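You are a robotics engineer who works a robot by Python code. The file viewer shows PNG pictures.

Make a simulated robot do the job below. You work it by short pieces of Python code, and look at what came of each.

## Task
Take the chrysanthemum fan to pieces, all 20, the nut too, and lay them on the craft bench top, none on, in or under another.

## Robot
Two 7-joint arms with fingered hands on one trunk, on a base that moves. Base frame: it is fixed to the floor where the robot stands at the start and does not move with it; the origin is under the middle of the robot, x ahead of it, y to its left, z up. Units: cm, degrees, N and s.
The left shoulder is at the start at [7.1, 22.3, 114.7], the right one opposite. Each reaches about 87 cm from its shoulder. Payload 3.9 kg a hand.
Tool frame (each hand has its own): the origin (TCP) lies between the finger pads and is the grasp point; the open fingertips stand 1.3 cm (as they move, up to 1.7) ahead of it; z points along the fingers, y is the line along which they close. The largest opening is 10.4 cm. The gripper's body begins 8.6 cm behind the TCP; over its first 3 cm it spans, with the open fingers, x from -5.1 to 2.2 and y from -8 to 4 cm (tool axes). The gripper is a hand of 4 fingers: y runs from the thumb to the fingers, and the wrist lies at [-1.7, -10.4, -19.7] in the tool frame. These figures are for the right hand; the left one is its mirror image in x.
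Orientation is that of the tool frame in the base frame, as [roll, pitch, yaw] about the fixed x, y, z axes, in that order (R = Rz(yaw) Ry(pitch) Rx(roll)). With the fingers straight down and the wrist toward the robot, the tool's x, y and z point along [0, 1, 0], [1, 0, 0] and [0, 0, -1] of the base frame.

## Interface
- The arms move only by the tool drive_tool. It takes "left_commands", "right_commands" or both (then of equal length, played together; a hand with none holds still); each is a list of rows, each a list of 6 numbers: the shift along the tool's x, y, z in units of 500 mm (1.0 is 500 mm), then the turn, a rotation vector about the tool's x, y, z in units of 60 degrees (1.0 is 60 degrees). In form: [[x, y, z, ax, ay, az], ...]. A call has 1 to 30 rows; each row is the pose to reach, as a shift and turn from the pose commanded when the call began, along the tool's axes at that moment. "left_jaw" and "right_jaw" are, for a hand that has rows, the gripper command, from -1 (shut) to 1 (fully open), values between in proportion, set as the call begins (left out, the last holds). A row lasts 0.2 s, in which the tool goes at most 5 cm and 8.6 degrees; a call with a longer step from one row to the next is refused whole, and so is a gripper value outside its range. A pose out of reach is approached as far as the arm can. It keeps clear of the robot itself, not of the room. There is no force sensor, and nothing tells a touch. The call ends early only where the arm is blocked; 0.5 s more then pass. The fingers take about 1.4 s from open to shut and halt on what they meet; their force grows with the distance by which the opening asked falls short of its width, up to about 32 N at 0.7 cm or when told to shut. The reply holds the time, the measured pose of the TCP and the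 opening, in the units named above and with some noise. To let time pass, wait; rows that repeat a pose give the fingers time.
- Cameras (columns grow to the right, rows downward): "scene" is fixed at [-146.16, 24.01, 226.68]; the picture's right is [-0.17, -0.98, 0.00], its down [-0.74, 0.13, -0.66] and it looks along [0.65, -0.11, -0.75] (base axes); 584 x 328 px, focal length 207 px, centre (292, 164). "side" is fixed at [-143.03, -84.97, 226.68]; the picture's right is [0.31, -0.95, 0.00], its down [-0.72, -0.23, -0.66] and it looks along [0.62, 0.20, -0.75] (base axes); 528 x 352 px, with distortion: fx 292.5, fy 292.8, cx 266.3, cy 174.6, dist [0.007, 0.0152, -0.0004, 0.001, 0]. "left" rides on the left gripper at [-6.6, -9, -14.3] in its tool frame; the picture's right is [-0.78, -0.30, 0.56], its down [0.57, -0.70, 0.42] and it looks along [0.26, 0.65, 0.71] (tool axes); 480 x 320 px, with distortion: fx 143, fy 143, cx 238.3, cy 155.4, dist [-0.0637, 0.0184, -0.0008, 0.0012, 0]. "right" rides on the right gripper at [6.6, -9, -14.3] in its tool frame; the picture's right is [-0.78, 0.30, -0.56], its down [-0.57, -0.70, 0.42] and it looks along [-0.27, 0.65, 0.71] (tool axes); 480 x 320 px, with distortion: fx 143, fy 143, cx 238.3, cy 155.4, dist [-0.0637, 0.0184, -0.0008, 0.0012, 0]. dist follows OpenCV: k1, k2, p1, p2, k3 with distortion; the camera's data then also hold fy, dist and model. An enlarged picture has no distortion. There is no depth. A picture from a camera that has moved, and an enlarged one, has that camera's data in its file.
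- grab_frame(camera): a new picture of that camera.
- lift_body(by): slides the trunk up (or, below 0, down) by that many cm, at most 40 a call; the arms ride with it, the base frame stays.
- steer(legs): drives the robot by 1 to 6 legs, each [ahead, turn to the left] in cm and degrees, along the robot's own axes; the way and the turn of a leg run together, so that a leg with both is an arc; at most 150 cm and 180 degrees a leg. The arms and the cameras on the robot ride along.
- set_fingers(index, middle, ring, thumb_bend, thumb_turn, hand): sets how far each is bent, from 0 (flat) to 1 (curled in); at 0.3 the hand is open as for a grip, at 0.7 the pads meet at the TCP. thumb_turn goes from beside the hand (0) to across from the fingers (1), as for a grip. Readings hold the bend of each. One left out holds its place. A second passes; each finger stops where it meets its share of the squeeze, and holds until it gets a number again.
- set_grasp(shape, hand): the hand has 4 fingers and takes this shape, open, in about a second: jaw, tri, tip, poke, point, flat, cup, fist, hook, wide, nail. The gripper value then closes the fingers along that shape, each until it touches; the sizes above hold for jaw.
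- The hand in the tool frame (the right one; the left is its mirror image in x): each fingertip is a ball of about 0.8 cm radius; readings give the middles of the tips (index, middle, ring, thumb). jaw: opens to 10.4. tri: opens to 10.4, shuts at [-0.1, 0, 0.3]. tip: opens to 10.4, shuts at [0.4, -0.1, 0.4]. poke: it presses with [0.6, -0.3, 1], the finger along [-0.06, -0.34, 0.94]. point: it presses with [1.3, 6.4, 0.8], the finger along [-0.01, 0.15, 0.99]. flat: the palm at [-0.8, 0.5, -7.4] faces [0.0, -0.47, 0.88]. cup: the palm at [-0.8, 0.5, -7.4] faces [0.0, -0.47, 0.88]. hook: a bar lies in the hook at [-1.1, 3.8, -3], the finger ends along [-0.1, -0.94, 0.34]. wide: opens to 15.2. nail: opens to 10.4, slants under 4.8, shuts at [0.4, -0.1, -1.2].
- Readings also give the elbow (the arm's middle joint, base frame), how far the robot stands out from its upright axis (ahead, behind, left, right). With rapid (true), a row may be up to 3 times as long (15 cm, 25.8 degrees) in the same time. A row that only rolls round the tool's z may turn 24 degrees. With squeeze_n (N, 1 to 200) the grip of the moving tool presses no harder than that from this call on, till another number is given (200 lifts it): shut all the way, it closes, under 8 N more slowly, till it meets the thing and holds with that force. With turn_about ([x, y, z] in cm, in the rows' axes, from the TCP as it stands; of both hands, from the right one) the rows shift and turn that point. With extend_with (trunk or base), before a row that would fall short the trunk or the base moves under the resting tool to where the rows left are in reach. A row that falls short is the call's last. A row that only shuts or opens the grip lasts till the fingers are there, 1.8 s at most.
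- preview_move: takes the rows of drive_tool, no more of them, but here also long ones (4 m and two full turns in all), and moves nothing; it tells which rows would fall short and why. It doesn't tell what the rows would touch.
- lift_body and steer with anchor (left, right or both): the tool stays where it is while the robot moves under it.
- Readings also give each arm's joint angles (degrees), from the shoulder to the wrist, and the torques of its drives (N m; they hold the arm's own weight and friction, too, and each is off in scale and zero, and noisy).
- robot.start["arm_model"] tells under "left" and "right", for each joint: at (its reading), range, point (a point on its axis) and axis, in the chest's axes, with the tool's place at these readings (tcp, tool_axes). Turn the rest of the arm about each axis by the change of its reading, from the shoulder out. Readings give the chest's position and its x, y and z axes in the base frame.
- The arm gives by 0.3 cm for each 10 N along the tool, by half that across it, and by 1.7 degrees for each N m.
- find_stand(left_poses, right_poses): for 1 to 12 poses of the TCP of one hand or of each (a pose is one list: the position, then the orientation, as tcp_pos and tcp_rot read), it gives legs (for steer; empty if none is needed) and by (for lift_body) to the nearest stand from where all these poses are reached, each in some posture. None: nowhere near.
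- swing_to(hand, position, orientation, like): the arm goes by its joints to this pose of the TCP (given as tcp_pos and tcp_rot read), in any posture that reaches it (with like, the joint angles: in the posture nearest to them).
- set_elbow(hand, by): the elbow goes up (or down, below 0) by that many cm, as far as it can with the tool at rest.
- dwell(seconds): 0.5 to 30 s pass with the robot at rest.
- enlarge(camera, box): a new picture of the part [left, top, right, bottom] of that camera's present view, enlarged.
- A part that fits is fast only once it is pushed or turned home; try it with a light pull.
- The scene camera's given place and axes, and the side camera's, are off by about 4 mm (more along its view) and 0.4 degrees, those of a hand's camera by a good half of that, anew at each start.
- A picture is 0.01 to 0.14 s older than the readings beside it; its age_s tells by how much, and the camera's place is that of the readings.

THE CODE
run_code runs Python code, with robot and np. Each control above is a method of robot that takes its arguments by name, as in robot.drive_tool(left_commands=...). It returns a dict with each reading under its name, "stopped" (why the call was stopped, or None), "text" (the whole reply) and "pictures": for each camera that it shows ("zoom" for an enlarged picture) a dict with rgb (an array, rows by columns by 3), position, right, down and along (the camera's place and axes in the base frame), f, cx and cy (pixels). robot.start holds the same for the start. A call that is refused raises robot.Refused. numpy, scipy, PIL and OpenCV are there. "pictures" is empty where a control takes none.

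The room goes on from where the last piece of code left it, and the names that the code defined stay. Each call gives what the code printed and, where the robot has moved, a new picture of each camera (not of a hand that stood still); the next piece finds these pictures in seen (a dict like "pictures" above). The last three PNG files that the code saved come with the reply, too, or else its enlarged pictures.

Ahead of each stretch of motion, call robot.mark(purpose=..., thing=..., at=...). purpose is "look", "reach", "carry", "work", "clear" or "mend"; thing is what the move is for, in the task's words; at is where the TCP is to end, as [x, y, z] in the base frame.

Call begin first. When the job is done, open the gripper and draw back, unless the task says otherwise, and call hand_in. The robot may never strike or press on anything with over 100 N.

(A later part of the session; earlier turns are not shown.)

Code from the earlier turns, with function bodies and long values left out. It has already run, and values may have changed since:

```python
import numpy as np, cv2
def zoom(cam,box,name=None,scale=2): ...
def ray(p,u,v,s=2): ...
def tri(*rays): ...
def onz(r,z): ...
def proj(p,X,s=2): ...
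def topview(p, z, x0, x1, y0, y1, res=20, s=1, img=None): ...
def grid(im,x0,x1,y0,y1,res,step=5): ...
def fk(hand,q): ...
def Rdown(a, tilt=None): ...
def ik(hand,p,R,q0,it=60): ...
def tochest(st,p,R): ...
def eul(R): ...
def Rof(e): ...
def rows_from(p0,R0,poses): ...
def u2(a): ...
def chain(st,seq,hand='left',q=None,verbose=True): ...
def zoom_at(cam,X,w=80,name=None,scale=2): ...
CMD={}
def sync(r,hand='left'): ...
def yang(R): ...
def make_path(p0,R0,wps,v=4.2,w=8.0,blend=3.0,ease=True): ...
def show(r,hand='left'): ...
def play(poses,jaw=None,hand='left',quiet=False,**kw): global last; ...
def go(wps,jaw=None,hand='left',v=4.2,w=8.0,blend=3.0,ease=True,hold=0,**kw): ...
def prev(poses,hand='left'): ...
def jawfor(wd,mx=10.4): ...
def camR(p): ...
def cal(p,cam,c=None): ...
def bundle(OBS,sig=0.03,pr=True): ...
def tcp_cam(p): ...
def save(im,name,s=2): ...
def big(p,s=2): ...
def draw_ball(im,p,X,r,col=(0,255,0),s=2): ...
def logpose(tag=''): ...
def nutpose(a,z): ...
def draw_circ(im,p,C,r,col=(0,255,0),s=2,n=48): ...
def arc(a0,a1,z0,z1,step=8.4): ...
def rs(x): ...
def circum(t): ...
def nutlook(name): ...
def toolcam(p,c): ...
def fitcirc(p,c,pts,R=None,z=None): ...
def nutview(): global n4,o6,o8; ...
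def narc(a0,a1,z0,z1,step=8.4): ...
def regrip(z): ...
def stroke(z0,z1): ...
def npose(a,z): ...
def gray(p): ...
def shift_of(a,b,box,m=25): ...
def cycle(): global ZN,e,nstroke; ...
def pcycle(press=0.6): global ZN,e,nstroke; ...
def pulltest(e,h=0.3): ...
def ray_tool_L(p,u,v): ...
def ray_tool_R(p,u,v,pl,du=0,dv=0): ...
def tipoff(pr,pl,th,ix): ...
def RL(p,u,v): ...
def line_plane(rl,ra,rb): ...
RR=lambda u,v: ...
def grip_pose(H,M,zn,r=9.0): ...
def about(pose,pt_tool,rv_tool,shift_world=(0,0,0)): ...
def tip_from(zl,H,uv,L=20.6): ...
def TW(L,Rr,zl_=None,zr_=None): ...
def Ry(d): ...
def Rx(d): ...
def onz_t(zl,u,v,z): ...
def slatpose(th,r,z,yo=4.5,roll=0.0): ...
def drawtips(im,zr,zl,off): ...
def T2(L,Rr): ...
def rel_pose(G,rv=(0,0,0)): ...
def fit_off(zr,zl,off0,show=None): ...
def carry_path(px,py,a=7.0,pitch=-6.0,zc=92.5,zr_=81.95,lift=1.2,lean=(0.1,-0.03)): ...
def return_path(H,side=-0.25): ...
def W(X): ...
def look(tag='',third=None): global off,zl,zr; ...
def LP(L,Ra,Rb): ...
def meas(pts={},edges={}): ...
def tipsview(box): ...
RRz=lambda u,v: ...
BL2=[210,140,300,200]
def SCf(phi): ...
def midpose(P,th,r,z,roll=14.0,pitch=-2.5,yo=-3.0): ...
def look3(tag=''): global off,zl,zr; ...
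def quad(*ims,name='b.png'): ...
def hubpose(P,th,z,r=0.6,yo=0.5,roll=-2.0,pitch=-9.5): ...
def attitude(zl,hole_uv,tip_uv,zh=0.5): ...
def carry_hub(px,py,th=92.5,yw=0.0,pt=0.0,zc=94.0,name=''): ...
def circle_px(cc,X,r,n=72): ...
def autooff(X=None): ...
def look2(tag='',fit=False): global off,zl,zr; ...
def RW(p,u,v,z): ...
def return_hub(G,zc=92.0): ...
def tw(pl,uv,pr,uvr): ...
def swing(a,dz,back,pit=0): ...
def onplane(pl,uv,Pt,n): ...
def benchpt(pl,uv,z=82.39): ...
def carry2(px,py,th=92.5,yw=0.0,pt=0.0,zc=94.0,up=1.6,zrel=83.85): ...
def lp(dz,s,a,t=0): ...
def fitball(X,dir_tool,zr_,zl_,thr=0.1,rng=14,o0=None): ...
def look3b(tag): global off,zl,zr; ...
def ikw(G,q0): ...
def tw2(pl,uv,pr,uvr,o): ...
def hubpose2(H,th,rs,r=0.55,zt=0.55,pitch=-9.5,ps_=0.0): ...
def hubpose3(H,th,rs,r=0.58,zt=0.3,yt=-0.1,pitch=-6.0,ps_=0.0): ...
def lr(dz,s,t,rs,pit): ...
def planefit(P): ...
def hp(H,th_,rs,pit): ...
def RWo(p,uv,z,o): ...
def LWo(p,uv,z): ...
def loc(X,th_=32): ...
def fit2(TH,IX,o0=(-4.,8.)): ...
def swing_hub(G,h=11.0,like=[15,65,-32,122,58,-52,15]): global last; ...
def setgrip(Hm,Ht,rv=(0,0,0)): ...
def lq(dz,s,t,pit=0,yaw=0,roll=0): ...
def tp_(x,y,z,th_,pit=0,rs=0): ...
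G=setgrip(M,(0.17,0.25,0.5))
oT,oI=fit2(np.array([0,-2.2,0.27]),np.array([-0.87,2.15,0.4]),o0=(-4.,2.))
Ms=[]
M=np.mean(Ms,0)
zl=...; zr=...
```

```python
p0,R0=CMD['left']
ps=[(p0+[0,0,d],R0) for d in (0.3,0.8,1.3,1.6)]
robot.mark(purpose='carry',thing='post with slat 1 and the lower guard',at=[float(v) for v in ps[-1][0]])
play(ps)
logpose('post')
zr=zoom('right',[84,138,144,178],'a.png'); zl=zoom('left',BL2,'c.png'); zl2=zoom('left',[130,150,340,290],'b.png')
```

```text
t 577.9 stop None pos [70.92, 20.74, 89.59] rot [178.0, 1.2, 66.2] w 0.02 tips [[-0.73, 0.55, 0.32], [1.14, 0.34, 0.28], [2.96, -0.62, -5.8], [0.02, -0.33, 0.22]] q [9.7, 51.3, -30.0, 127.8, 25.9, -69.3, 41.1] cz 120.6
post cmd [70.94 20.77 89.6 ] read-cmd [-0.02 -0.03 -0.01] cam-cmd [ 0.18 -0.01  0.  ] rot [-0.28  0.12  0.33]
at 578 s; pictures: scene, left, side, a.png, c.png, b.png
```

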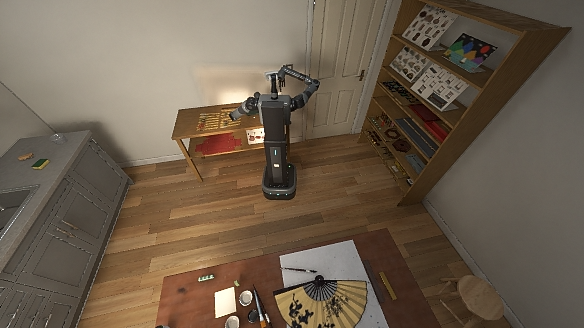

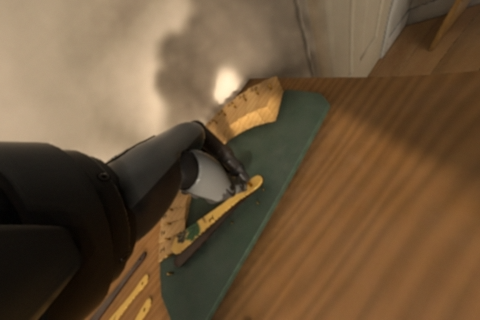

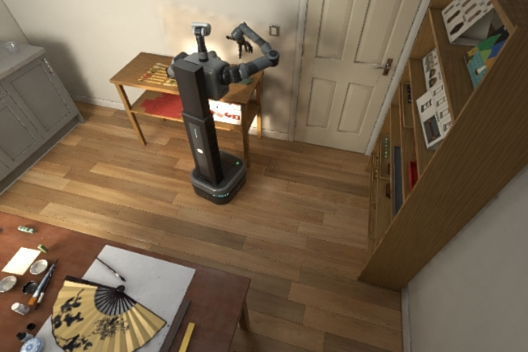

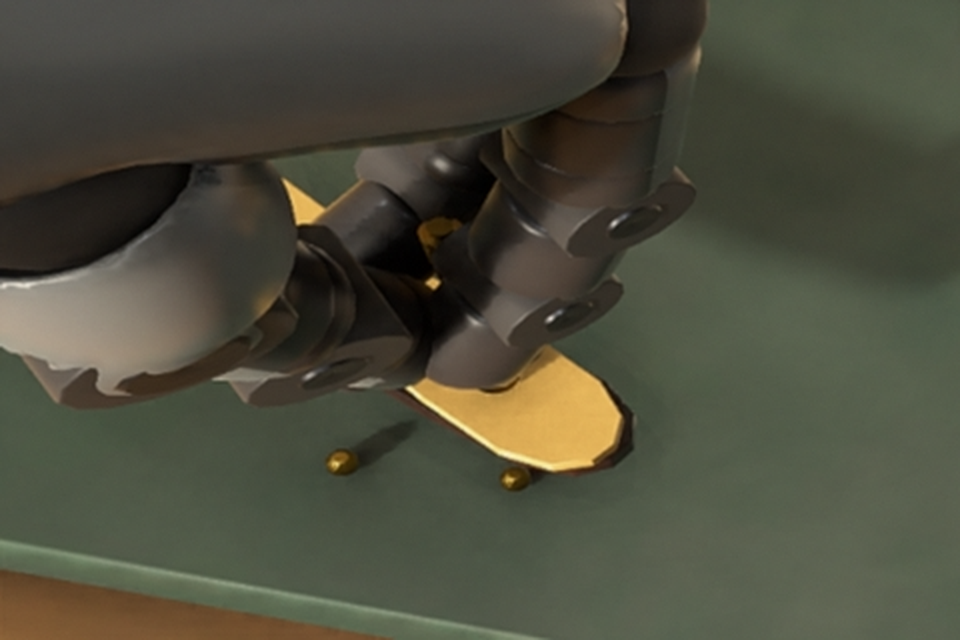

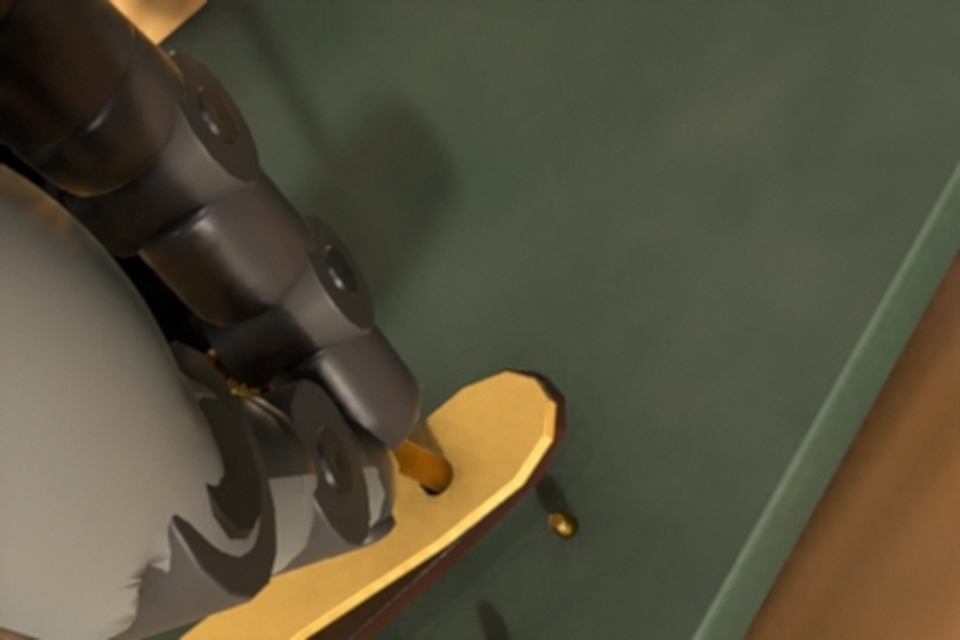

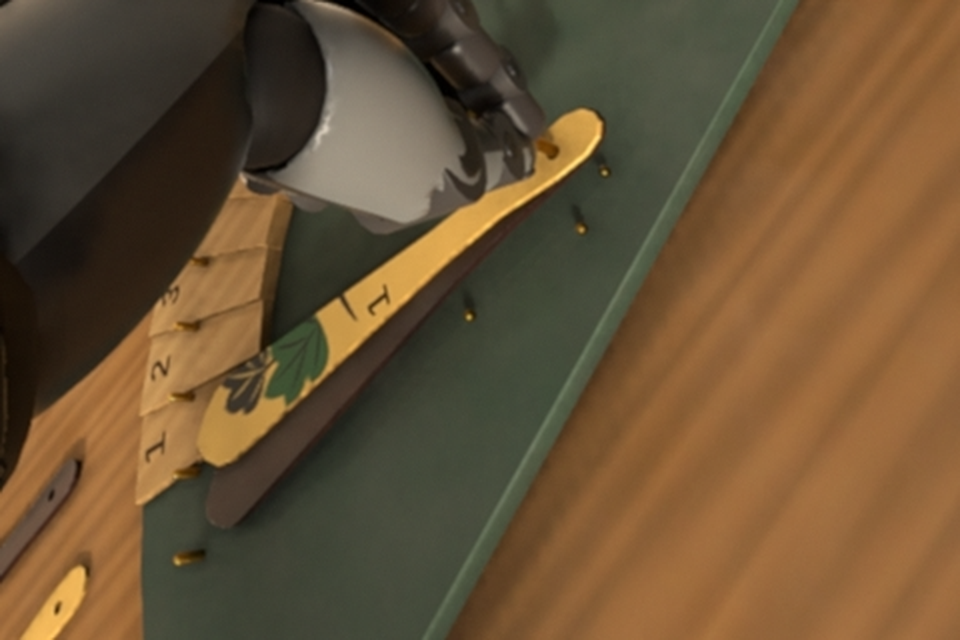

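```python
zp=zoom('left',[222,165,267,195],'c.png'); zq=zoom('right',[100,146,130,170],'a.png')
for o in [(2,3),(-4,6),(6,0)]:
    print(o,'pinB',tw2(zl,(563,524),zr,(514,477),o))
    print('  hole',tw2(zl,(433,476),zr,(499,375),o),' top',tw2(zl,(222,365),zr,(438,228),o))
    print('  L2',tw2(zl,(547,437),zr,(553,468),o),' R2',tw2(zl,(506,371),zr,(623,418),o),' L1',tw2(zl,(520,472),zr,(503,455),o))
```

```text
(2, 3) pinB (array([-0.7 ,  0.24,  5.99]), [0.08, 0.08], array([71.02, 19.85, 83.64]))
  hole (array([0.1 , 0.88, 3.9 ]), [0.06, 0.06], array([71.88, 20.38, 85.74]))  top (array([ 0.33,  0.96, -0.94]), [0.14, 0.14], array([71.93, 20.71, 90.57]))
  L2 (array([-1.71,  0.36,  3.73]), [0.05, 0.05], array([70.67, 18.95, 85.92]))  R2 (array([-1.6 ,  1.54,  3.7 ]), [0.05, 0.05], array([71.79, 18.57, 85.99]))  L1 (array([-1.22,  0.01,  3.48]), [0.06, 0.06], array([70.54, 19.54, 86.15]))
(-4, 6) pinB (array([-0.61,  0.36,  6.26]), [0.09, 0.09], array([71.18, 19.87, 83.37]))
  hole (array([0.18, 1.  , 4.13]), [0.06, 0.06], array([72.03, 20.4 , 85.51]))  top (array([ 0.4 ,  1.07, -0.8 ]), [0.14, 0.14], array([72.06, 20.72, 90.43]))
  L2 (array([-1.64,  0.48,  3.95]), [0.06, 0.06], array([70.81, 18.95, 85.7 ]))  R2 (array([-1.54,  1.66,  3.91]), [0.05, 0.05], array([71.93, 18.57, 85.78]))  L1 (array([-1.15,  0.13,  3.71]), [0.07, 0.07], array([70.68, 19.55, 85.92]))
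(6, 0) pinB (array([-0.77,  0.14,  5.8 ]), [0.07, 0.07], array([70.9 , 19.83, 83.83]))
  hole (array([0.03, 0.78, 3.73]), [0.05, 0.05], array([71.76, 20.36, 85.9 ]))  top (array([ 0.27,  0.88, -1.05]), [0.14, 0.14], array([71.83, 20.69, 90.68]))
  L2 (array([-1.76,  0.27,  3.57]), [0.04, 0.04], array([70.56, 18.94, 86.08]))  R2 (array([-1.66,  1.44,  3.55]), [0.04, 0.04], array([71.67, 18.56, 86.14]))  L1 (array([-1.28, -0.08,  3.32]), [0.05, 0.05], array([70.43, 19.53, 86.31]))
at 578 s; pictures: c.png, a.png
```

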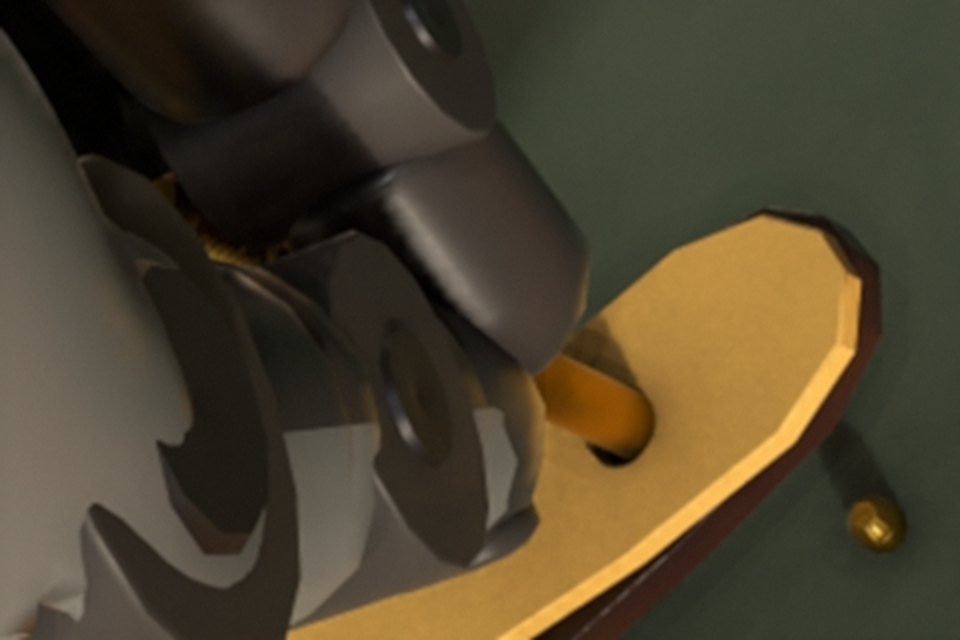

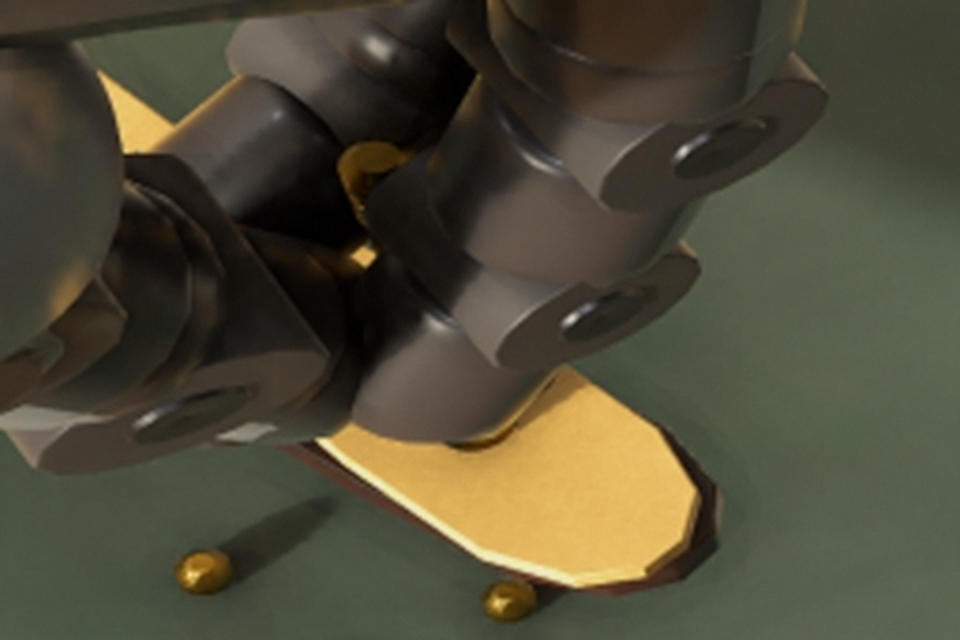

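```python
p0,R0=CMD['left']; PT=np.array([0.12,0.9,3.9]); Hw=p0+R0@PT
def pp(x,y,dz,th_,pit=-1,rs=0):
    R=Rdown(th_-90)@Rx(rs)@Ry(pit)@Rx(-2); return (np.array([x,y,Hw[2]+dz])-R@PT,R)
wps=[pp(Hw[0]-0.6,Hw[1],0.45,65.5)+(0.8,),pp(64.0,20.9,0.45,57,1)+(1.5,),pp(63.1,21.0,-0.8,56,1.5)+(0.9,),pp(63.1,21.0,-2.35,56,1.5)+(0.6,)]
ps=make_path(p0,R0,wps,blend=0.8); print(len(ps),prev(ps)[:60])
robot.mark(purpose='carry',thing='post with slat 1 and the lower guard',at=[float(v) for v in ps[-1][0]])
play(ps)
logpose('post')
zr=zoom('right',[50,165,125,215],'a.png'); zl=zoom('left',BL2,'c.png'); zl2=zoom('left',[130,150,340,290],'b.png')
```

```text
12 every row is in reach
left fingertips at the last pose, as n
t 580.7 stop None pos [62.07, 21.38, 87.23] rot [177.9, -1.5, 56.0] w 0.02 tips [[-0.73, 0.55, 0.32], [1.14, 0.34, 0.28], [3.01, -0.57, -5.86], [0.02, -0.33, 0.22]] q [-5.9, 57.2, -31.1, 140.1, 18.8, -62.6, 36.0] cz 120.61
post cmd [62.12 21.4  87.25] read-cmd [-0.05 -0.02 -0.02] cam-cmd [ 0.03 -0.   -0.09] rot [-0.02 -0.16  0.05]
at 581 s; pictures: scene, left, side, a.png, c.png, b.png
```

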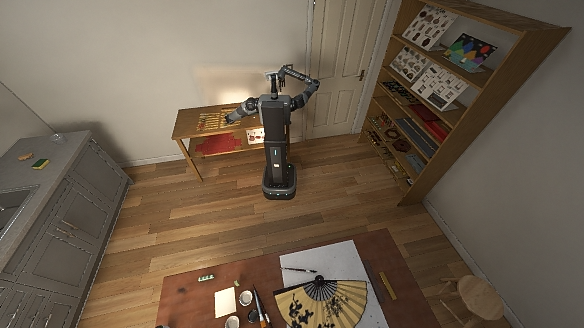

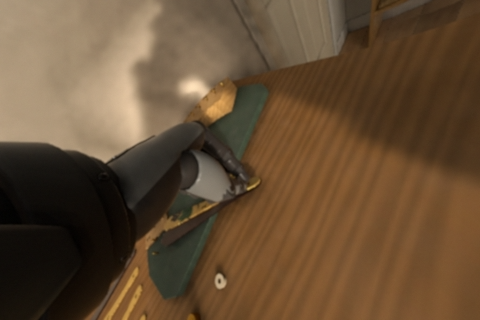

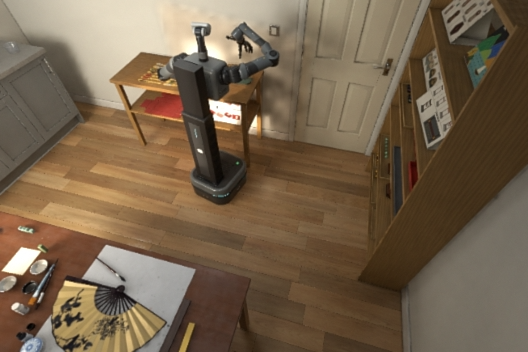

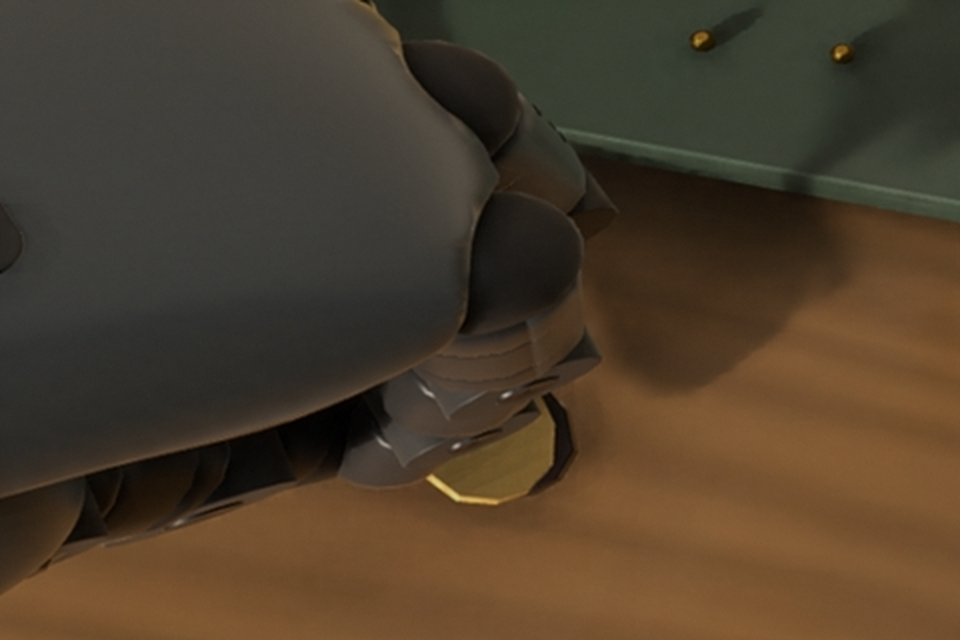

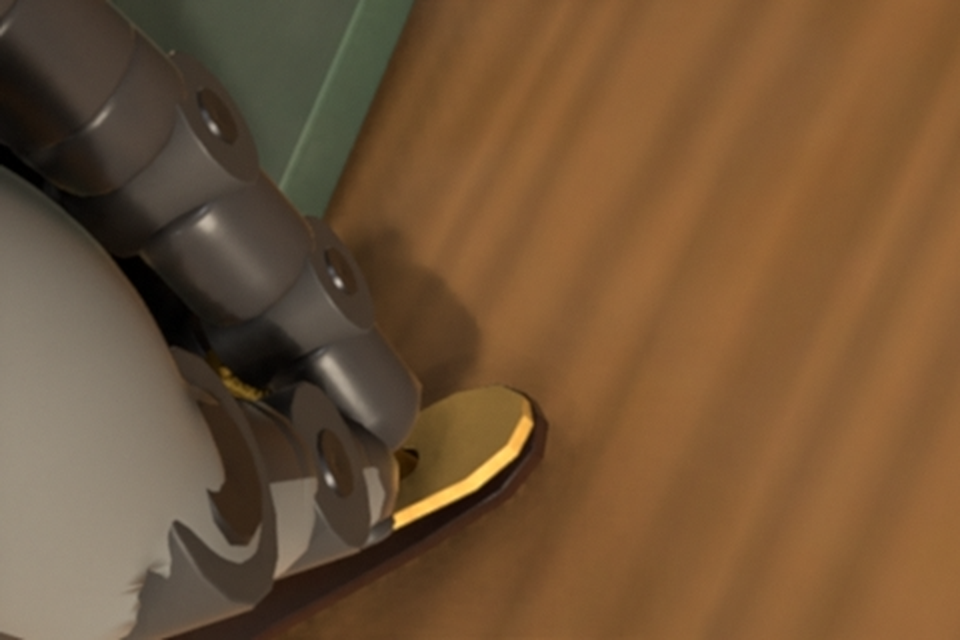

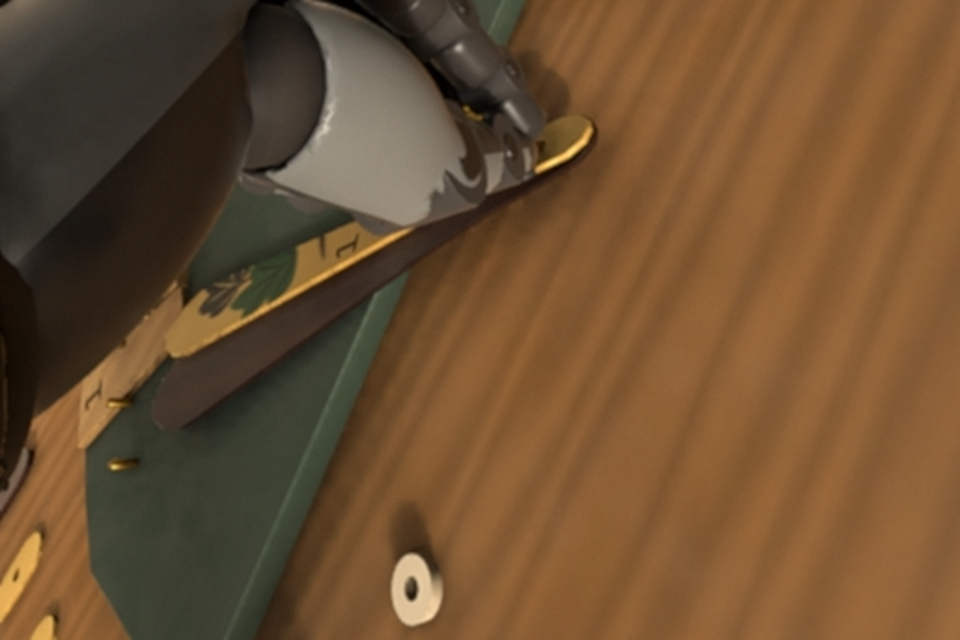

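```python
G=CMD['left']
robot.mark(purpose='clear',thing='post',at=[float(v) for v in G[0]])
play([G,G,G],jaw=jawfor(3.5))
logpose('post')
zr=zoom('right',[50,165,125,215],'a.png'); zl=zoom('left',BL2,'c.png'); zl2=zoom('left',[130,150,340,290],'b.png')
```

```text
t 582.3 stop None pos [62.09, 21.41, 87.22] rot [177.9, -1.5, 56.0] w 3.14 tips [[-0.93, 2.5, 0.44], [1.02, 2.51, 0.4], [2.99, -0.65, -5.4], [0.0, -2.65, 0.31]] q [-5.9, 57.2, -31.0, 140.1, 18.8, -62.6, 36.0] cz 120.6
post cmd [62.12 21.4  87.25] read-cmd [-0.03  0.01 -0.03] cam-cmd [ 0.05  0.03 -0.09] rot [-0.   -0.15  0.1 ]
at 582 s; pictures: scene, left, side, a.png, c.png, b.png
```

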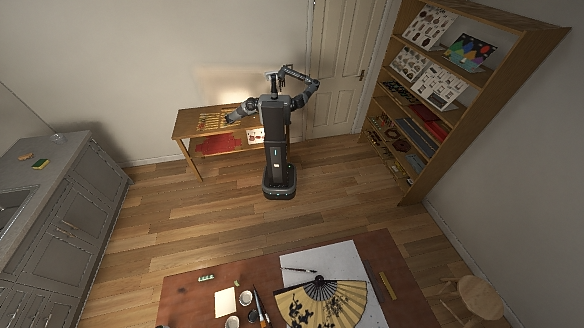

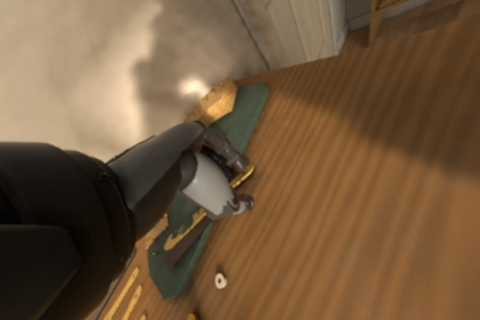

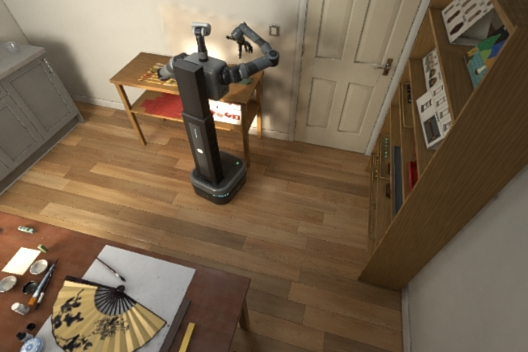

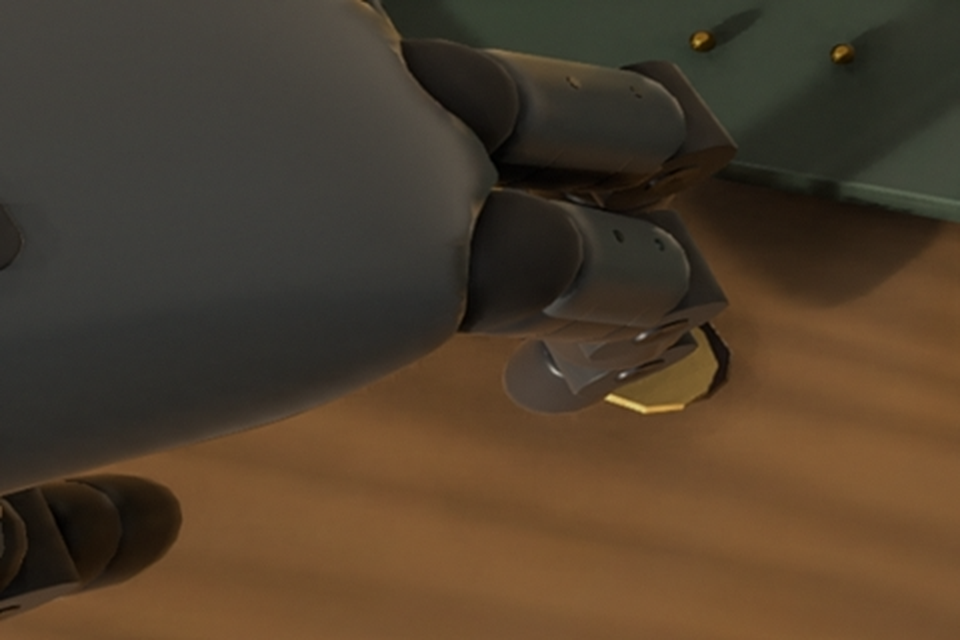

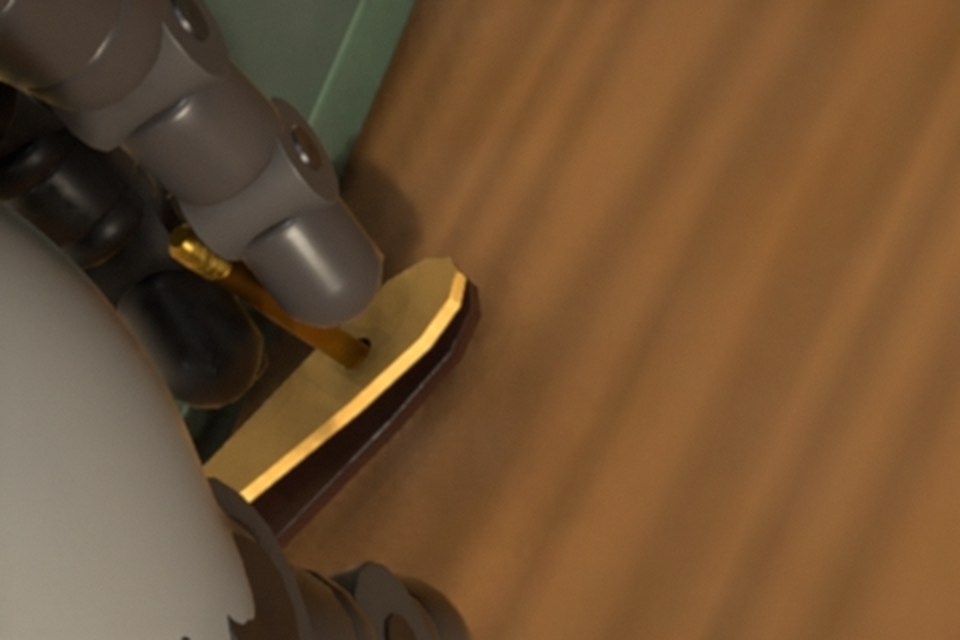

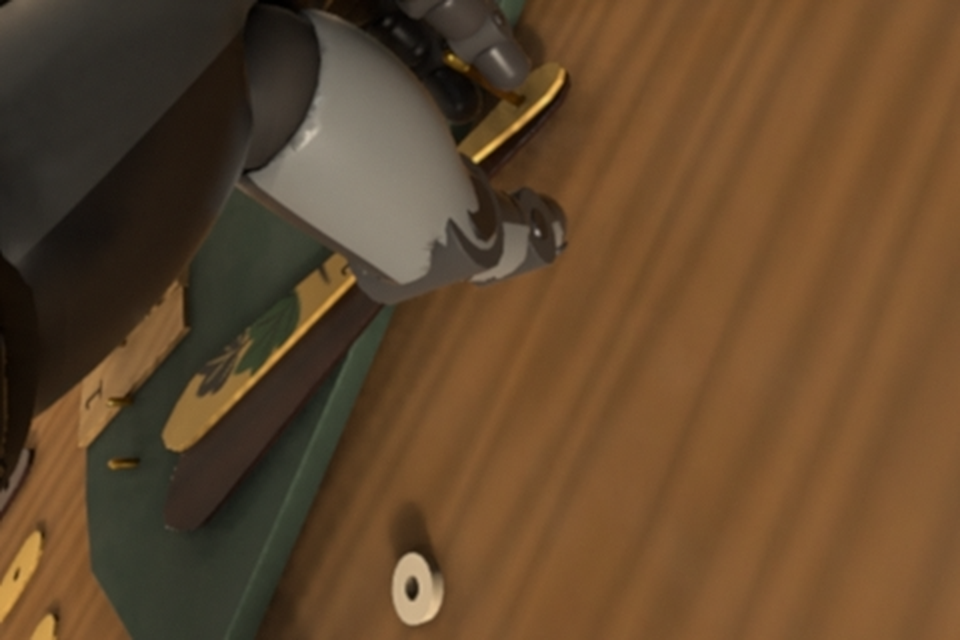

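```python
print(zr['position'],zr['along'])
p0,R0=CMD['left']; eyh=np.r_[u2(56-90),0]; eh=np.r_[u2(56),0]
wps=[(p0-eyh*2.3,R0,0.9),(p0-eyh*2.5+eh*1.5,R0,0.8)]
robot.mark(purpose='mend',thing='post with slat 1 and the lower guard',at=[float(v) for v in wps[-1][0]])
go(wps,blend=0.6)
logpose('post')
zr=zoom('right',[20,120,140,200],'a.png'); zl=zoom('left',BL2,'c.png'); zl2=zoom('left',[130,150,340,290],'b.png')
```

```text
[ 58.     9.16 127.17] [ 0.583  -0.3891 -0.7133]
t 583.8 stop None pos [60.82, 24.06, 87.31] rot [177.9, -1.5, 56.0] w 3.14 tips [[-0.93, 2.5, 0.44], [1.02, 2.51, 0.4], [2.99, -0.65, -5.4], [0.0, -2.65, 0.31]] q [-13.5, 61.4, -25.4, 142.9, 20.3, -58.5, 35.0] cz 120.6
post cmd [60.88 24.04 87.25] read-cmd [-0.06  0.02  0.06] cam-cmd [-0.03  0.14  0.1 ] rot [-0.07 -0.14  0.22]
at 584 s; pictures: scene, left, side, a.png, c.png, b.png
```

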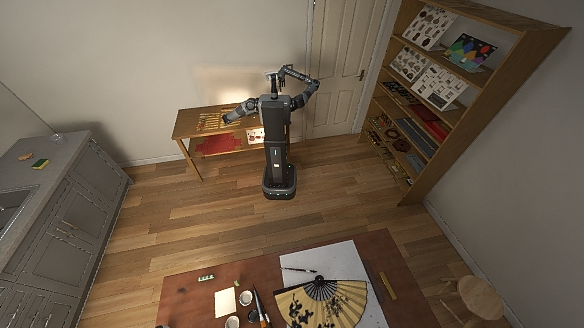

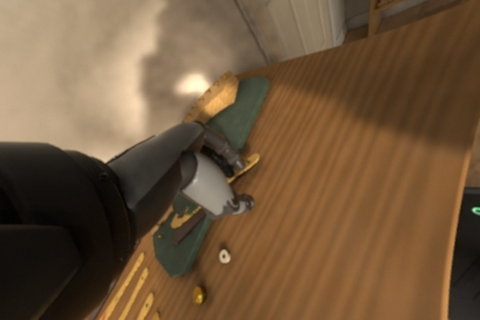

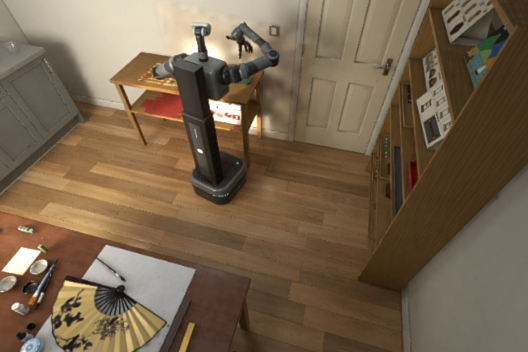

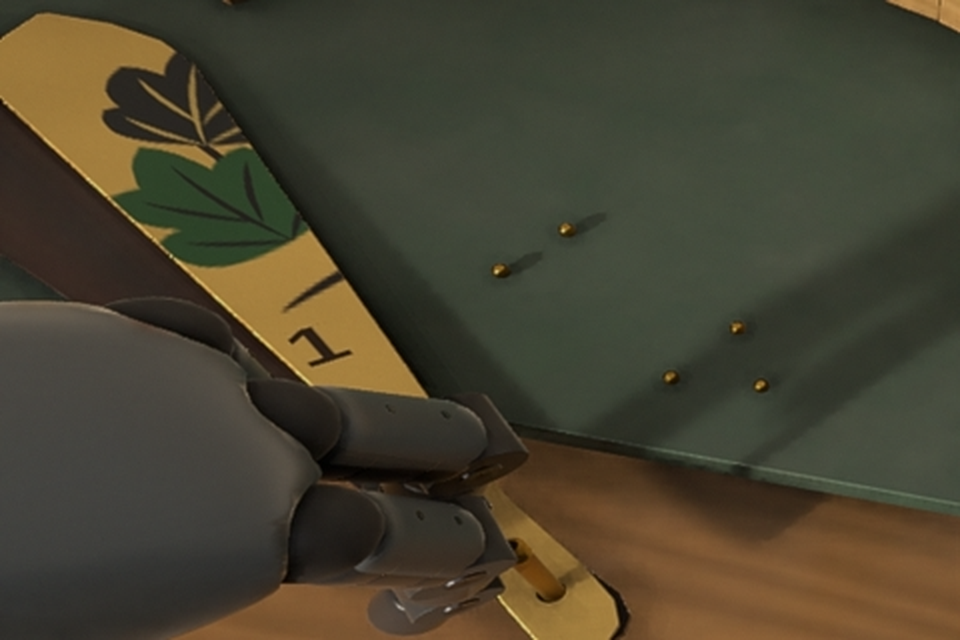

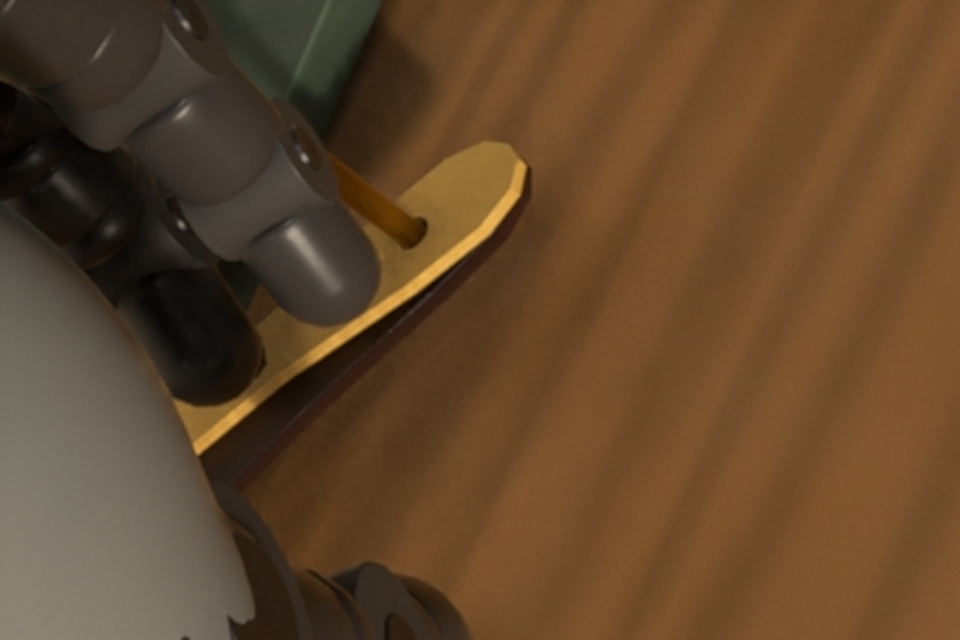

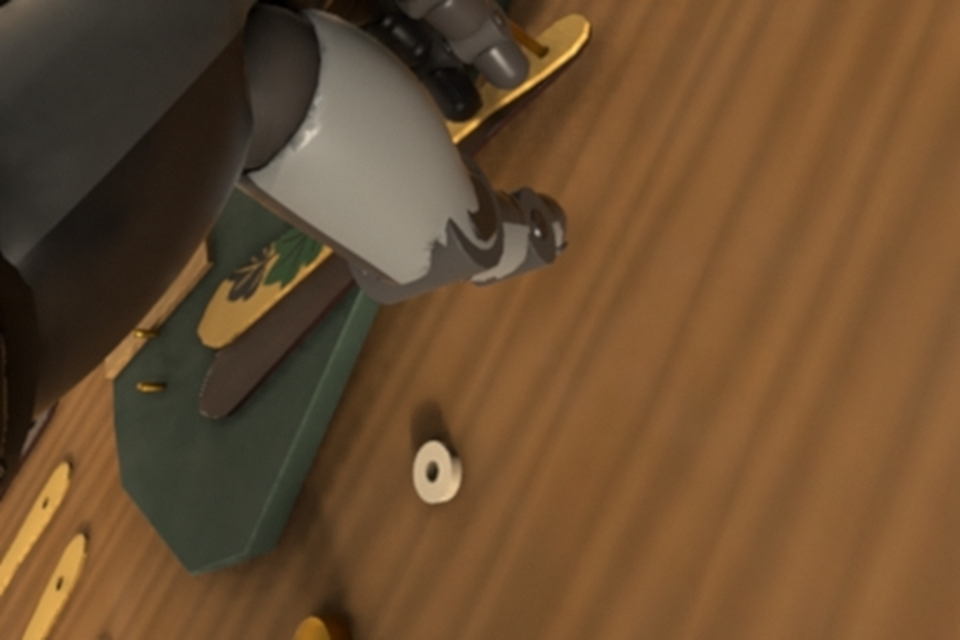

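```python
zq=zoom('right',[70,175,115,205],'a.png'); zp=zoom('left',[235,148,271,172],'c.png'); zw=zoom('right',[0,100,150,210],'b.png')
print(zw['rgb'].shape)
for o in [(0,3),(-6,6),(6,0)]:
    print(o,'hole',tw2(zl,(412,233),zr,(549,590),o),'tip slat',tw2(zl2,(200,335),zr,(20,25),o))
```

```text
(320, 480, 3)
(0, 3) hole (array([-1.22,  4.35,  3.56]), [0.06, 0.06], array([63.96, 20.6 , 83.81])) tip slat (array([19.4 ,  2.76,  4.34]), [0.11, 0.11], array([74.2 , 38.58, 83.52]))
(-6, 6) hole (array([-1.2 ,  4.41,  3.65]), [0.06, 0.06], array([64.02, 20.58, 83.72])) tip slat (array([19.49,  2.81,  4.41]), [0.1, 0.1], array([74.3 , 38.63, 83.45]))
(6, 0) hole (array([-1.25,  4.29,  3.48]), [0.06, 0.06], array([63.89, 20.61, 83.89])) tip slat (array([19.31,  2.71,  4.26]), [0.12, 0.12], array([74.11, 38.53, 83.59]))
at 584 s; pictures: a.png, c.png, b.png
```

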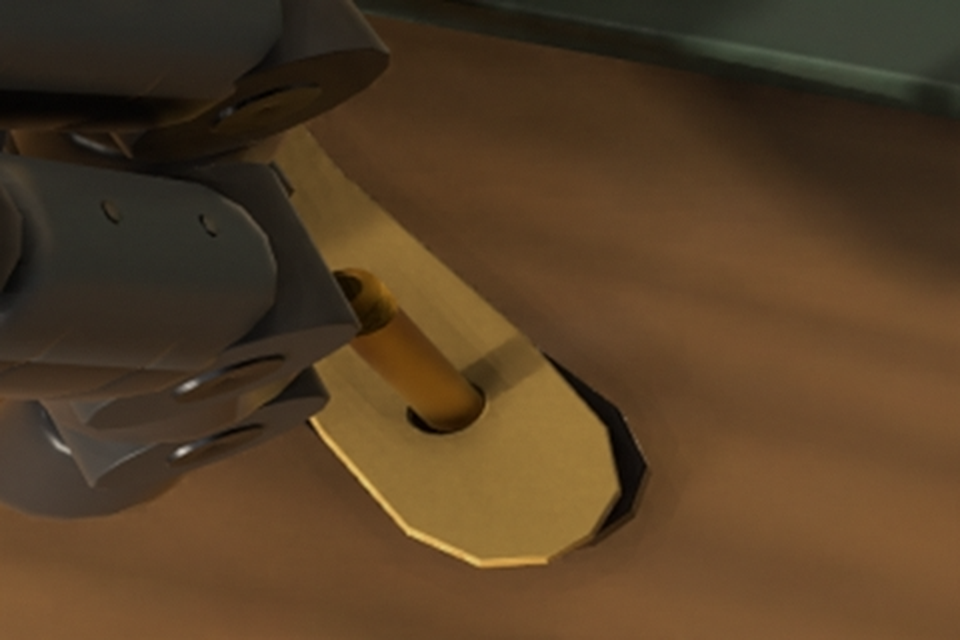

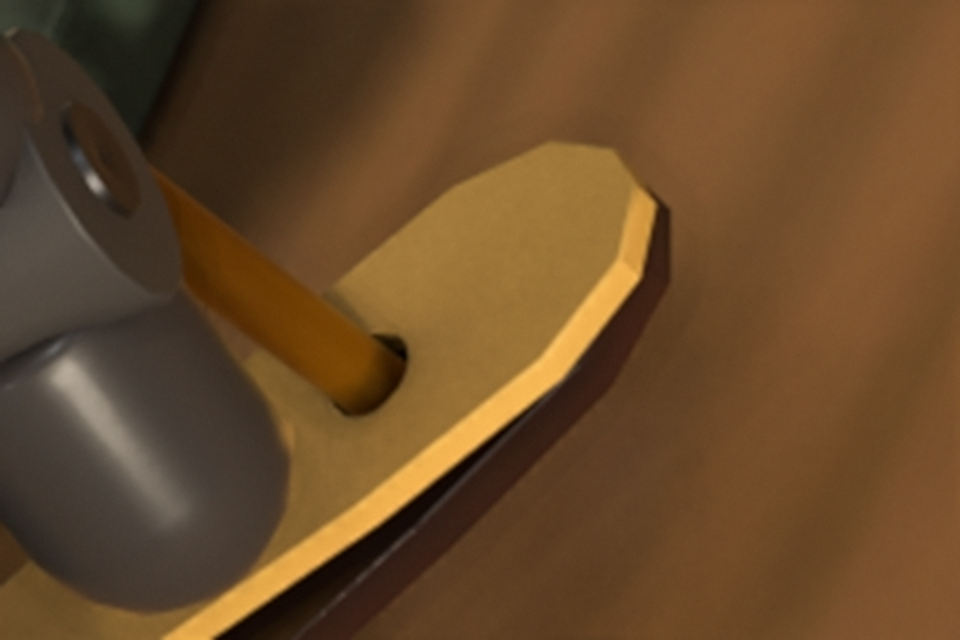

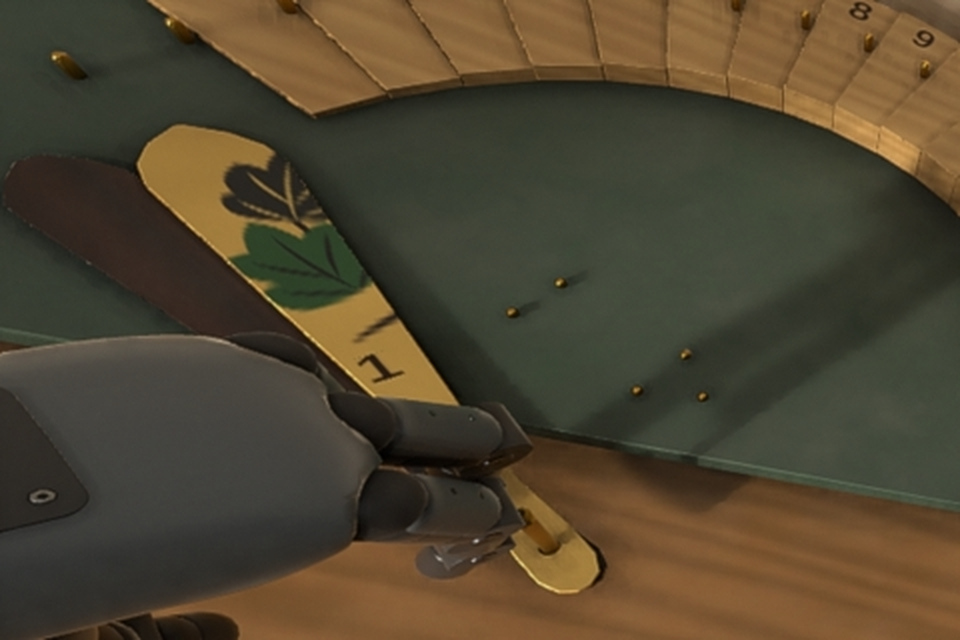

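```python
o=(0,3); P={}; Wp={}
for k,(a,b) in {'hole':((371,374),(446,407)),'L1':((540,358),(408,530)),'L2':((620,259),(480,562)),'L3':((638,183),(545,558)),'R1':((613,149),(595,537)),'R2':((552,142),(620,490)),'R3':((452,187),(604,427))}.items():
    X,er,Wd=tw2(zp,a,zq,b,o); P[k]=X; Wp[k]=Wd; print(k,X,er,Wd)
c=planefit(P)
print('guard butt',tw2(zp,(655,196),zq,(625,513),o))
print('guard tip',tw2(zl2,(203,408),zw,(8,178),o),'slat tip',tw2(zl2,(200,335),zw,(152,138),o))
for nm,uv,z in [('slat R edge',(275,150),83.4),('slat L',(137,168),83.8),('guard L',(8,205),83.6),('guard R',(130,165),83.6),('midpin',(513,312),83.6),('midpin2',(560,282),83.6),('step1',(315,116),83.85)]:
    print(nm,RWo(zw,uv,z,o).round(2))
```

```text
hole [-1.25  4.36  3.59] [0.04, 0.04] [63.95 20.57 83.78]
L1 [-2.31  3.59  3.38] [0.01, 0.01] [62.71 20.12 83.94]
L2 [-2.98  3.88  3.41] [0.02, 0.02] [62.58 19.4  83.9 ]
L3 [-3.27  4.28  3.44] [0.03, 0.03] [62.75 18.94 83.88]
R1 [-3.25  4.68  3.56] [0.01, 0.01] [63.1  18.73 83.77]
R2 [-2.92  5.05  3.64] [0.01, 0.01] [63.59 18.8  83.71]
R3 [-2.21  5.25  3.68] [0.03, 0.03] [64.16 19.28 83.7 ]
z = 0.050 x + 0.187 y + 2.827  pitch 2.9  roll 10.6
guard butt (array([-3.07,  4.92,  4.48]), [0.09, 0.09], array([63.44, 18.75, 82.86]))
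guard tip (array([18.32, -0.59,  3.78]), [0.09, 0.09], array([70.8 , 39.56, 83.93])) slat tip (array([19.02,  2.56,  4.03]), [0.14, 0.14], array([73.81, 38.38, 83.81]))
slat R edge [75.16 36.33 83.4 ]
slat L [72.59 38.02 83.8 ]
guard L [70.05 39.24 83.6 ]
guard R [72.68 38.34 83.6 ]
midpin [72.08 26.88 83.6 ]
midpin2 [73.94 26.45 83.6 ]
step1 [76.89 36.23 83.85]
at 584 s; pictures: none, as the robot has not moved
```

```python
H1=np.array([63.96,20.6,83.8]); th=60.3
G=hubpose3(H1,th-1.0,7.0,r=0.3,zt=0.42,yt=-0.08,pitch=-3.5)
p0,R0=CMD['left']
wps=[(p0+[-0.1,0.1,2.9],R0,1.6),(G[0]+[0.1,-0.1,6.2],G[1],2.2),(G[0]+[0,0,1.8],G[1],1.8),(G[0]+[0,0,0.4],G[1],0.7)]
ps=make_path(p0,R0,wps,blend=0.7); n=len(ps)
pr0,Rr0=CMD['right']; dR=np.array([-7.4,-0.85,-0.6])
pr=[(pr0+dR*min(1,(i+1)/5),Rr0) for i in range(n)]
print(n,robot.preview_move(left_commands=rows_from(p0,R0,ps),right_commands=rows_from(pr0,Rr0,pr))['text'][:400])
print([p.round(1) for p,R in ps])
```

```text
10 every row is in reach
left fingertips at the last pose, as now bent (base frame): [[65.9, 18.8, 84.0], [66.9, 20.5, 83.9], [65.7, 23.8, 89.8], [61.9, 22.1, 84.5]]
right fingertips at the last pose, as now bent (base frame): [[64.1, -0.1, 112.0], [63.8, -2.3, 111.9], [63.3, -4.7, 112.3], [52.2, 1.2, 112.2]]
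[array([60.9, 24.1, 88.1]), array([60.8, 24.1, 89.5]), array([61.8, 23.1, 90.2]), array([63.3, 21.7, 90.3]), array([64.3, 20.7, 89.7]), array([64.3, 20.8, 88. ]), array([64.2, 20.8, 86.4]), array([64.2, 20.8, 85.5]), array([64.2, 20.8, 84.9]), array([64.2, 20.8, 84.6])]
at 584 s; pictures: scene, side
```

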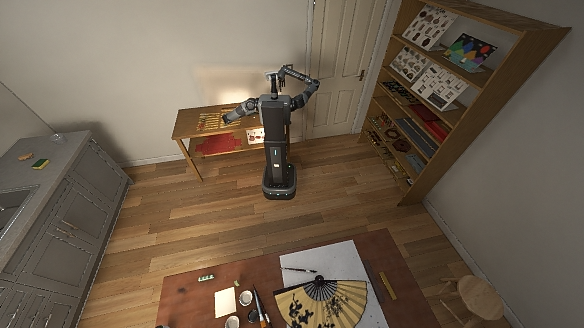

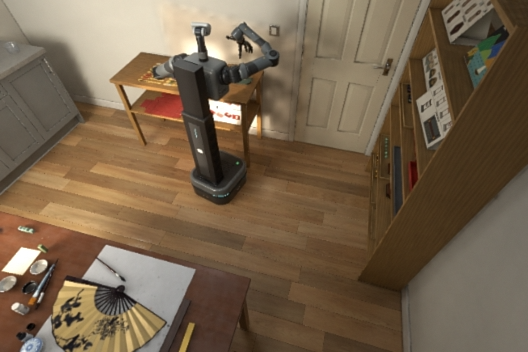

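```python
wps=[(p0+[-0.1,0.1,3.5],R0,1.7),(G[0]+[0.1,-0.1,6.7],G[1],2.2),(G[0]+[0,0,1.8],G[1],1.8),(G[0]+[0,0,0.4],G[1],0.7)]
ps=make_path(p0,R0,wps,blend=0.7); n=len(ps); pr=[(pr0+dR*min(1,(i+1)/5),Rr0) for i in range(n)]
robot.mark(purpose='reach',thing='slat 1',at=[float(v) for v in G[0]])
last=robot.drive_tool(left_commands=rows_from(p0,R0,ps),right_commands=rows_from(pr0,Rr0,pr))
CMD['left']=(ps[-1][0],ps[-1][1]); CMD['right']=pr[-1]; show(last); print(last['stopped'],last['right_tcp_pos'])
oT,oI=look3b('s1')
```

```text
t 586.6 stop None pos [64.05, 20.87, 84.56] rot [-175.0, 3.6, 59.6] w 3.15 tips [[-0.93, 2.5, 0.44], [1.02, 2.51, 0.4], [2.99, -0.65, -5.4], [0.0, -2.65, 0.31]] q [-7.6, 13.7, -16.0, 128.6, 14.1, -84.9, 4.1] cz 120.63
None [58.0, -0.08, 112.34]
s1 cmd [64.22 20.82 84.59] read-cmd [-0.17  0.05 -0.03] cam-cmd [0.   0.04 0.07] rot [-0.15  0.08 -0.05]
(np.float64(24.407463074612032), array([-19.,  11.])) (np.float64(21.44271812612376), array([-18.,  10.]))
at 587 s; pictures: scene, right, left, side, c.png, a.png
```

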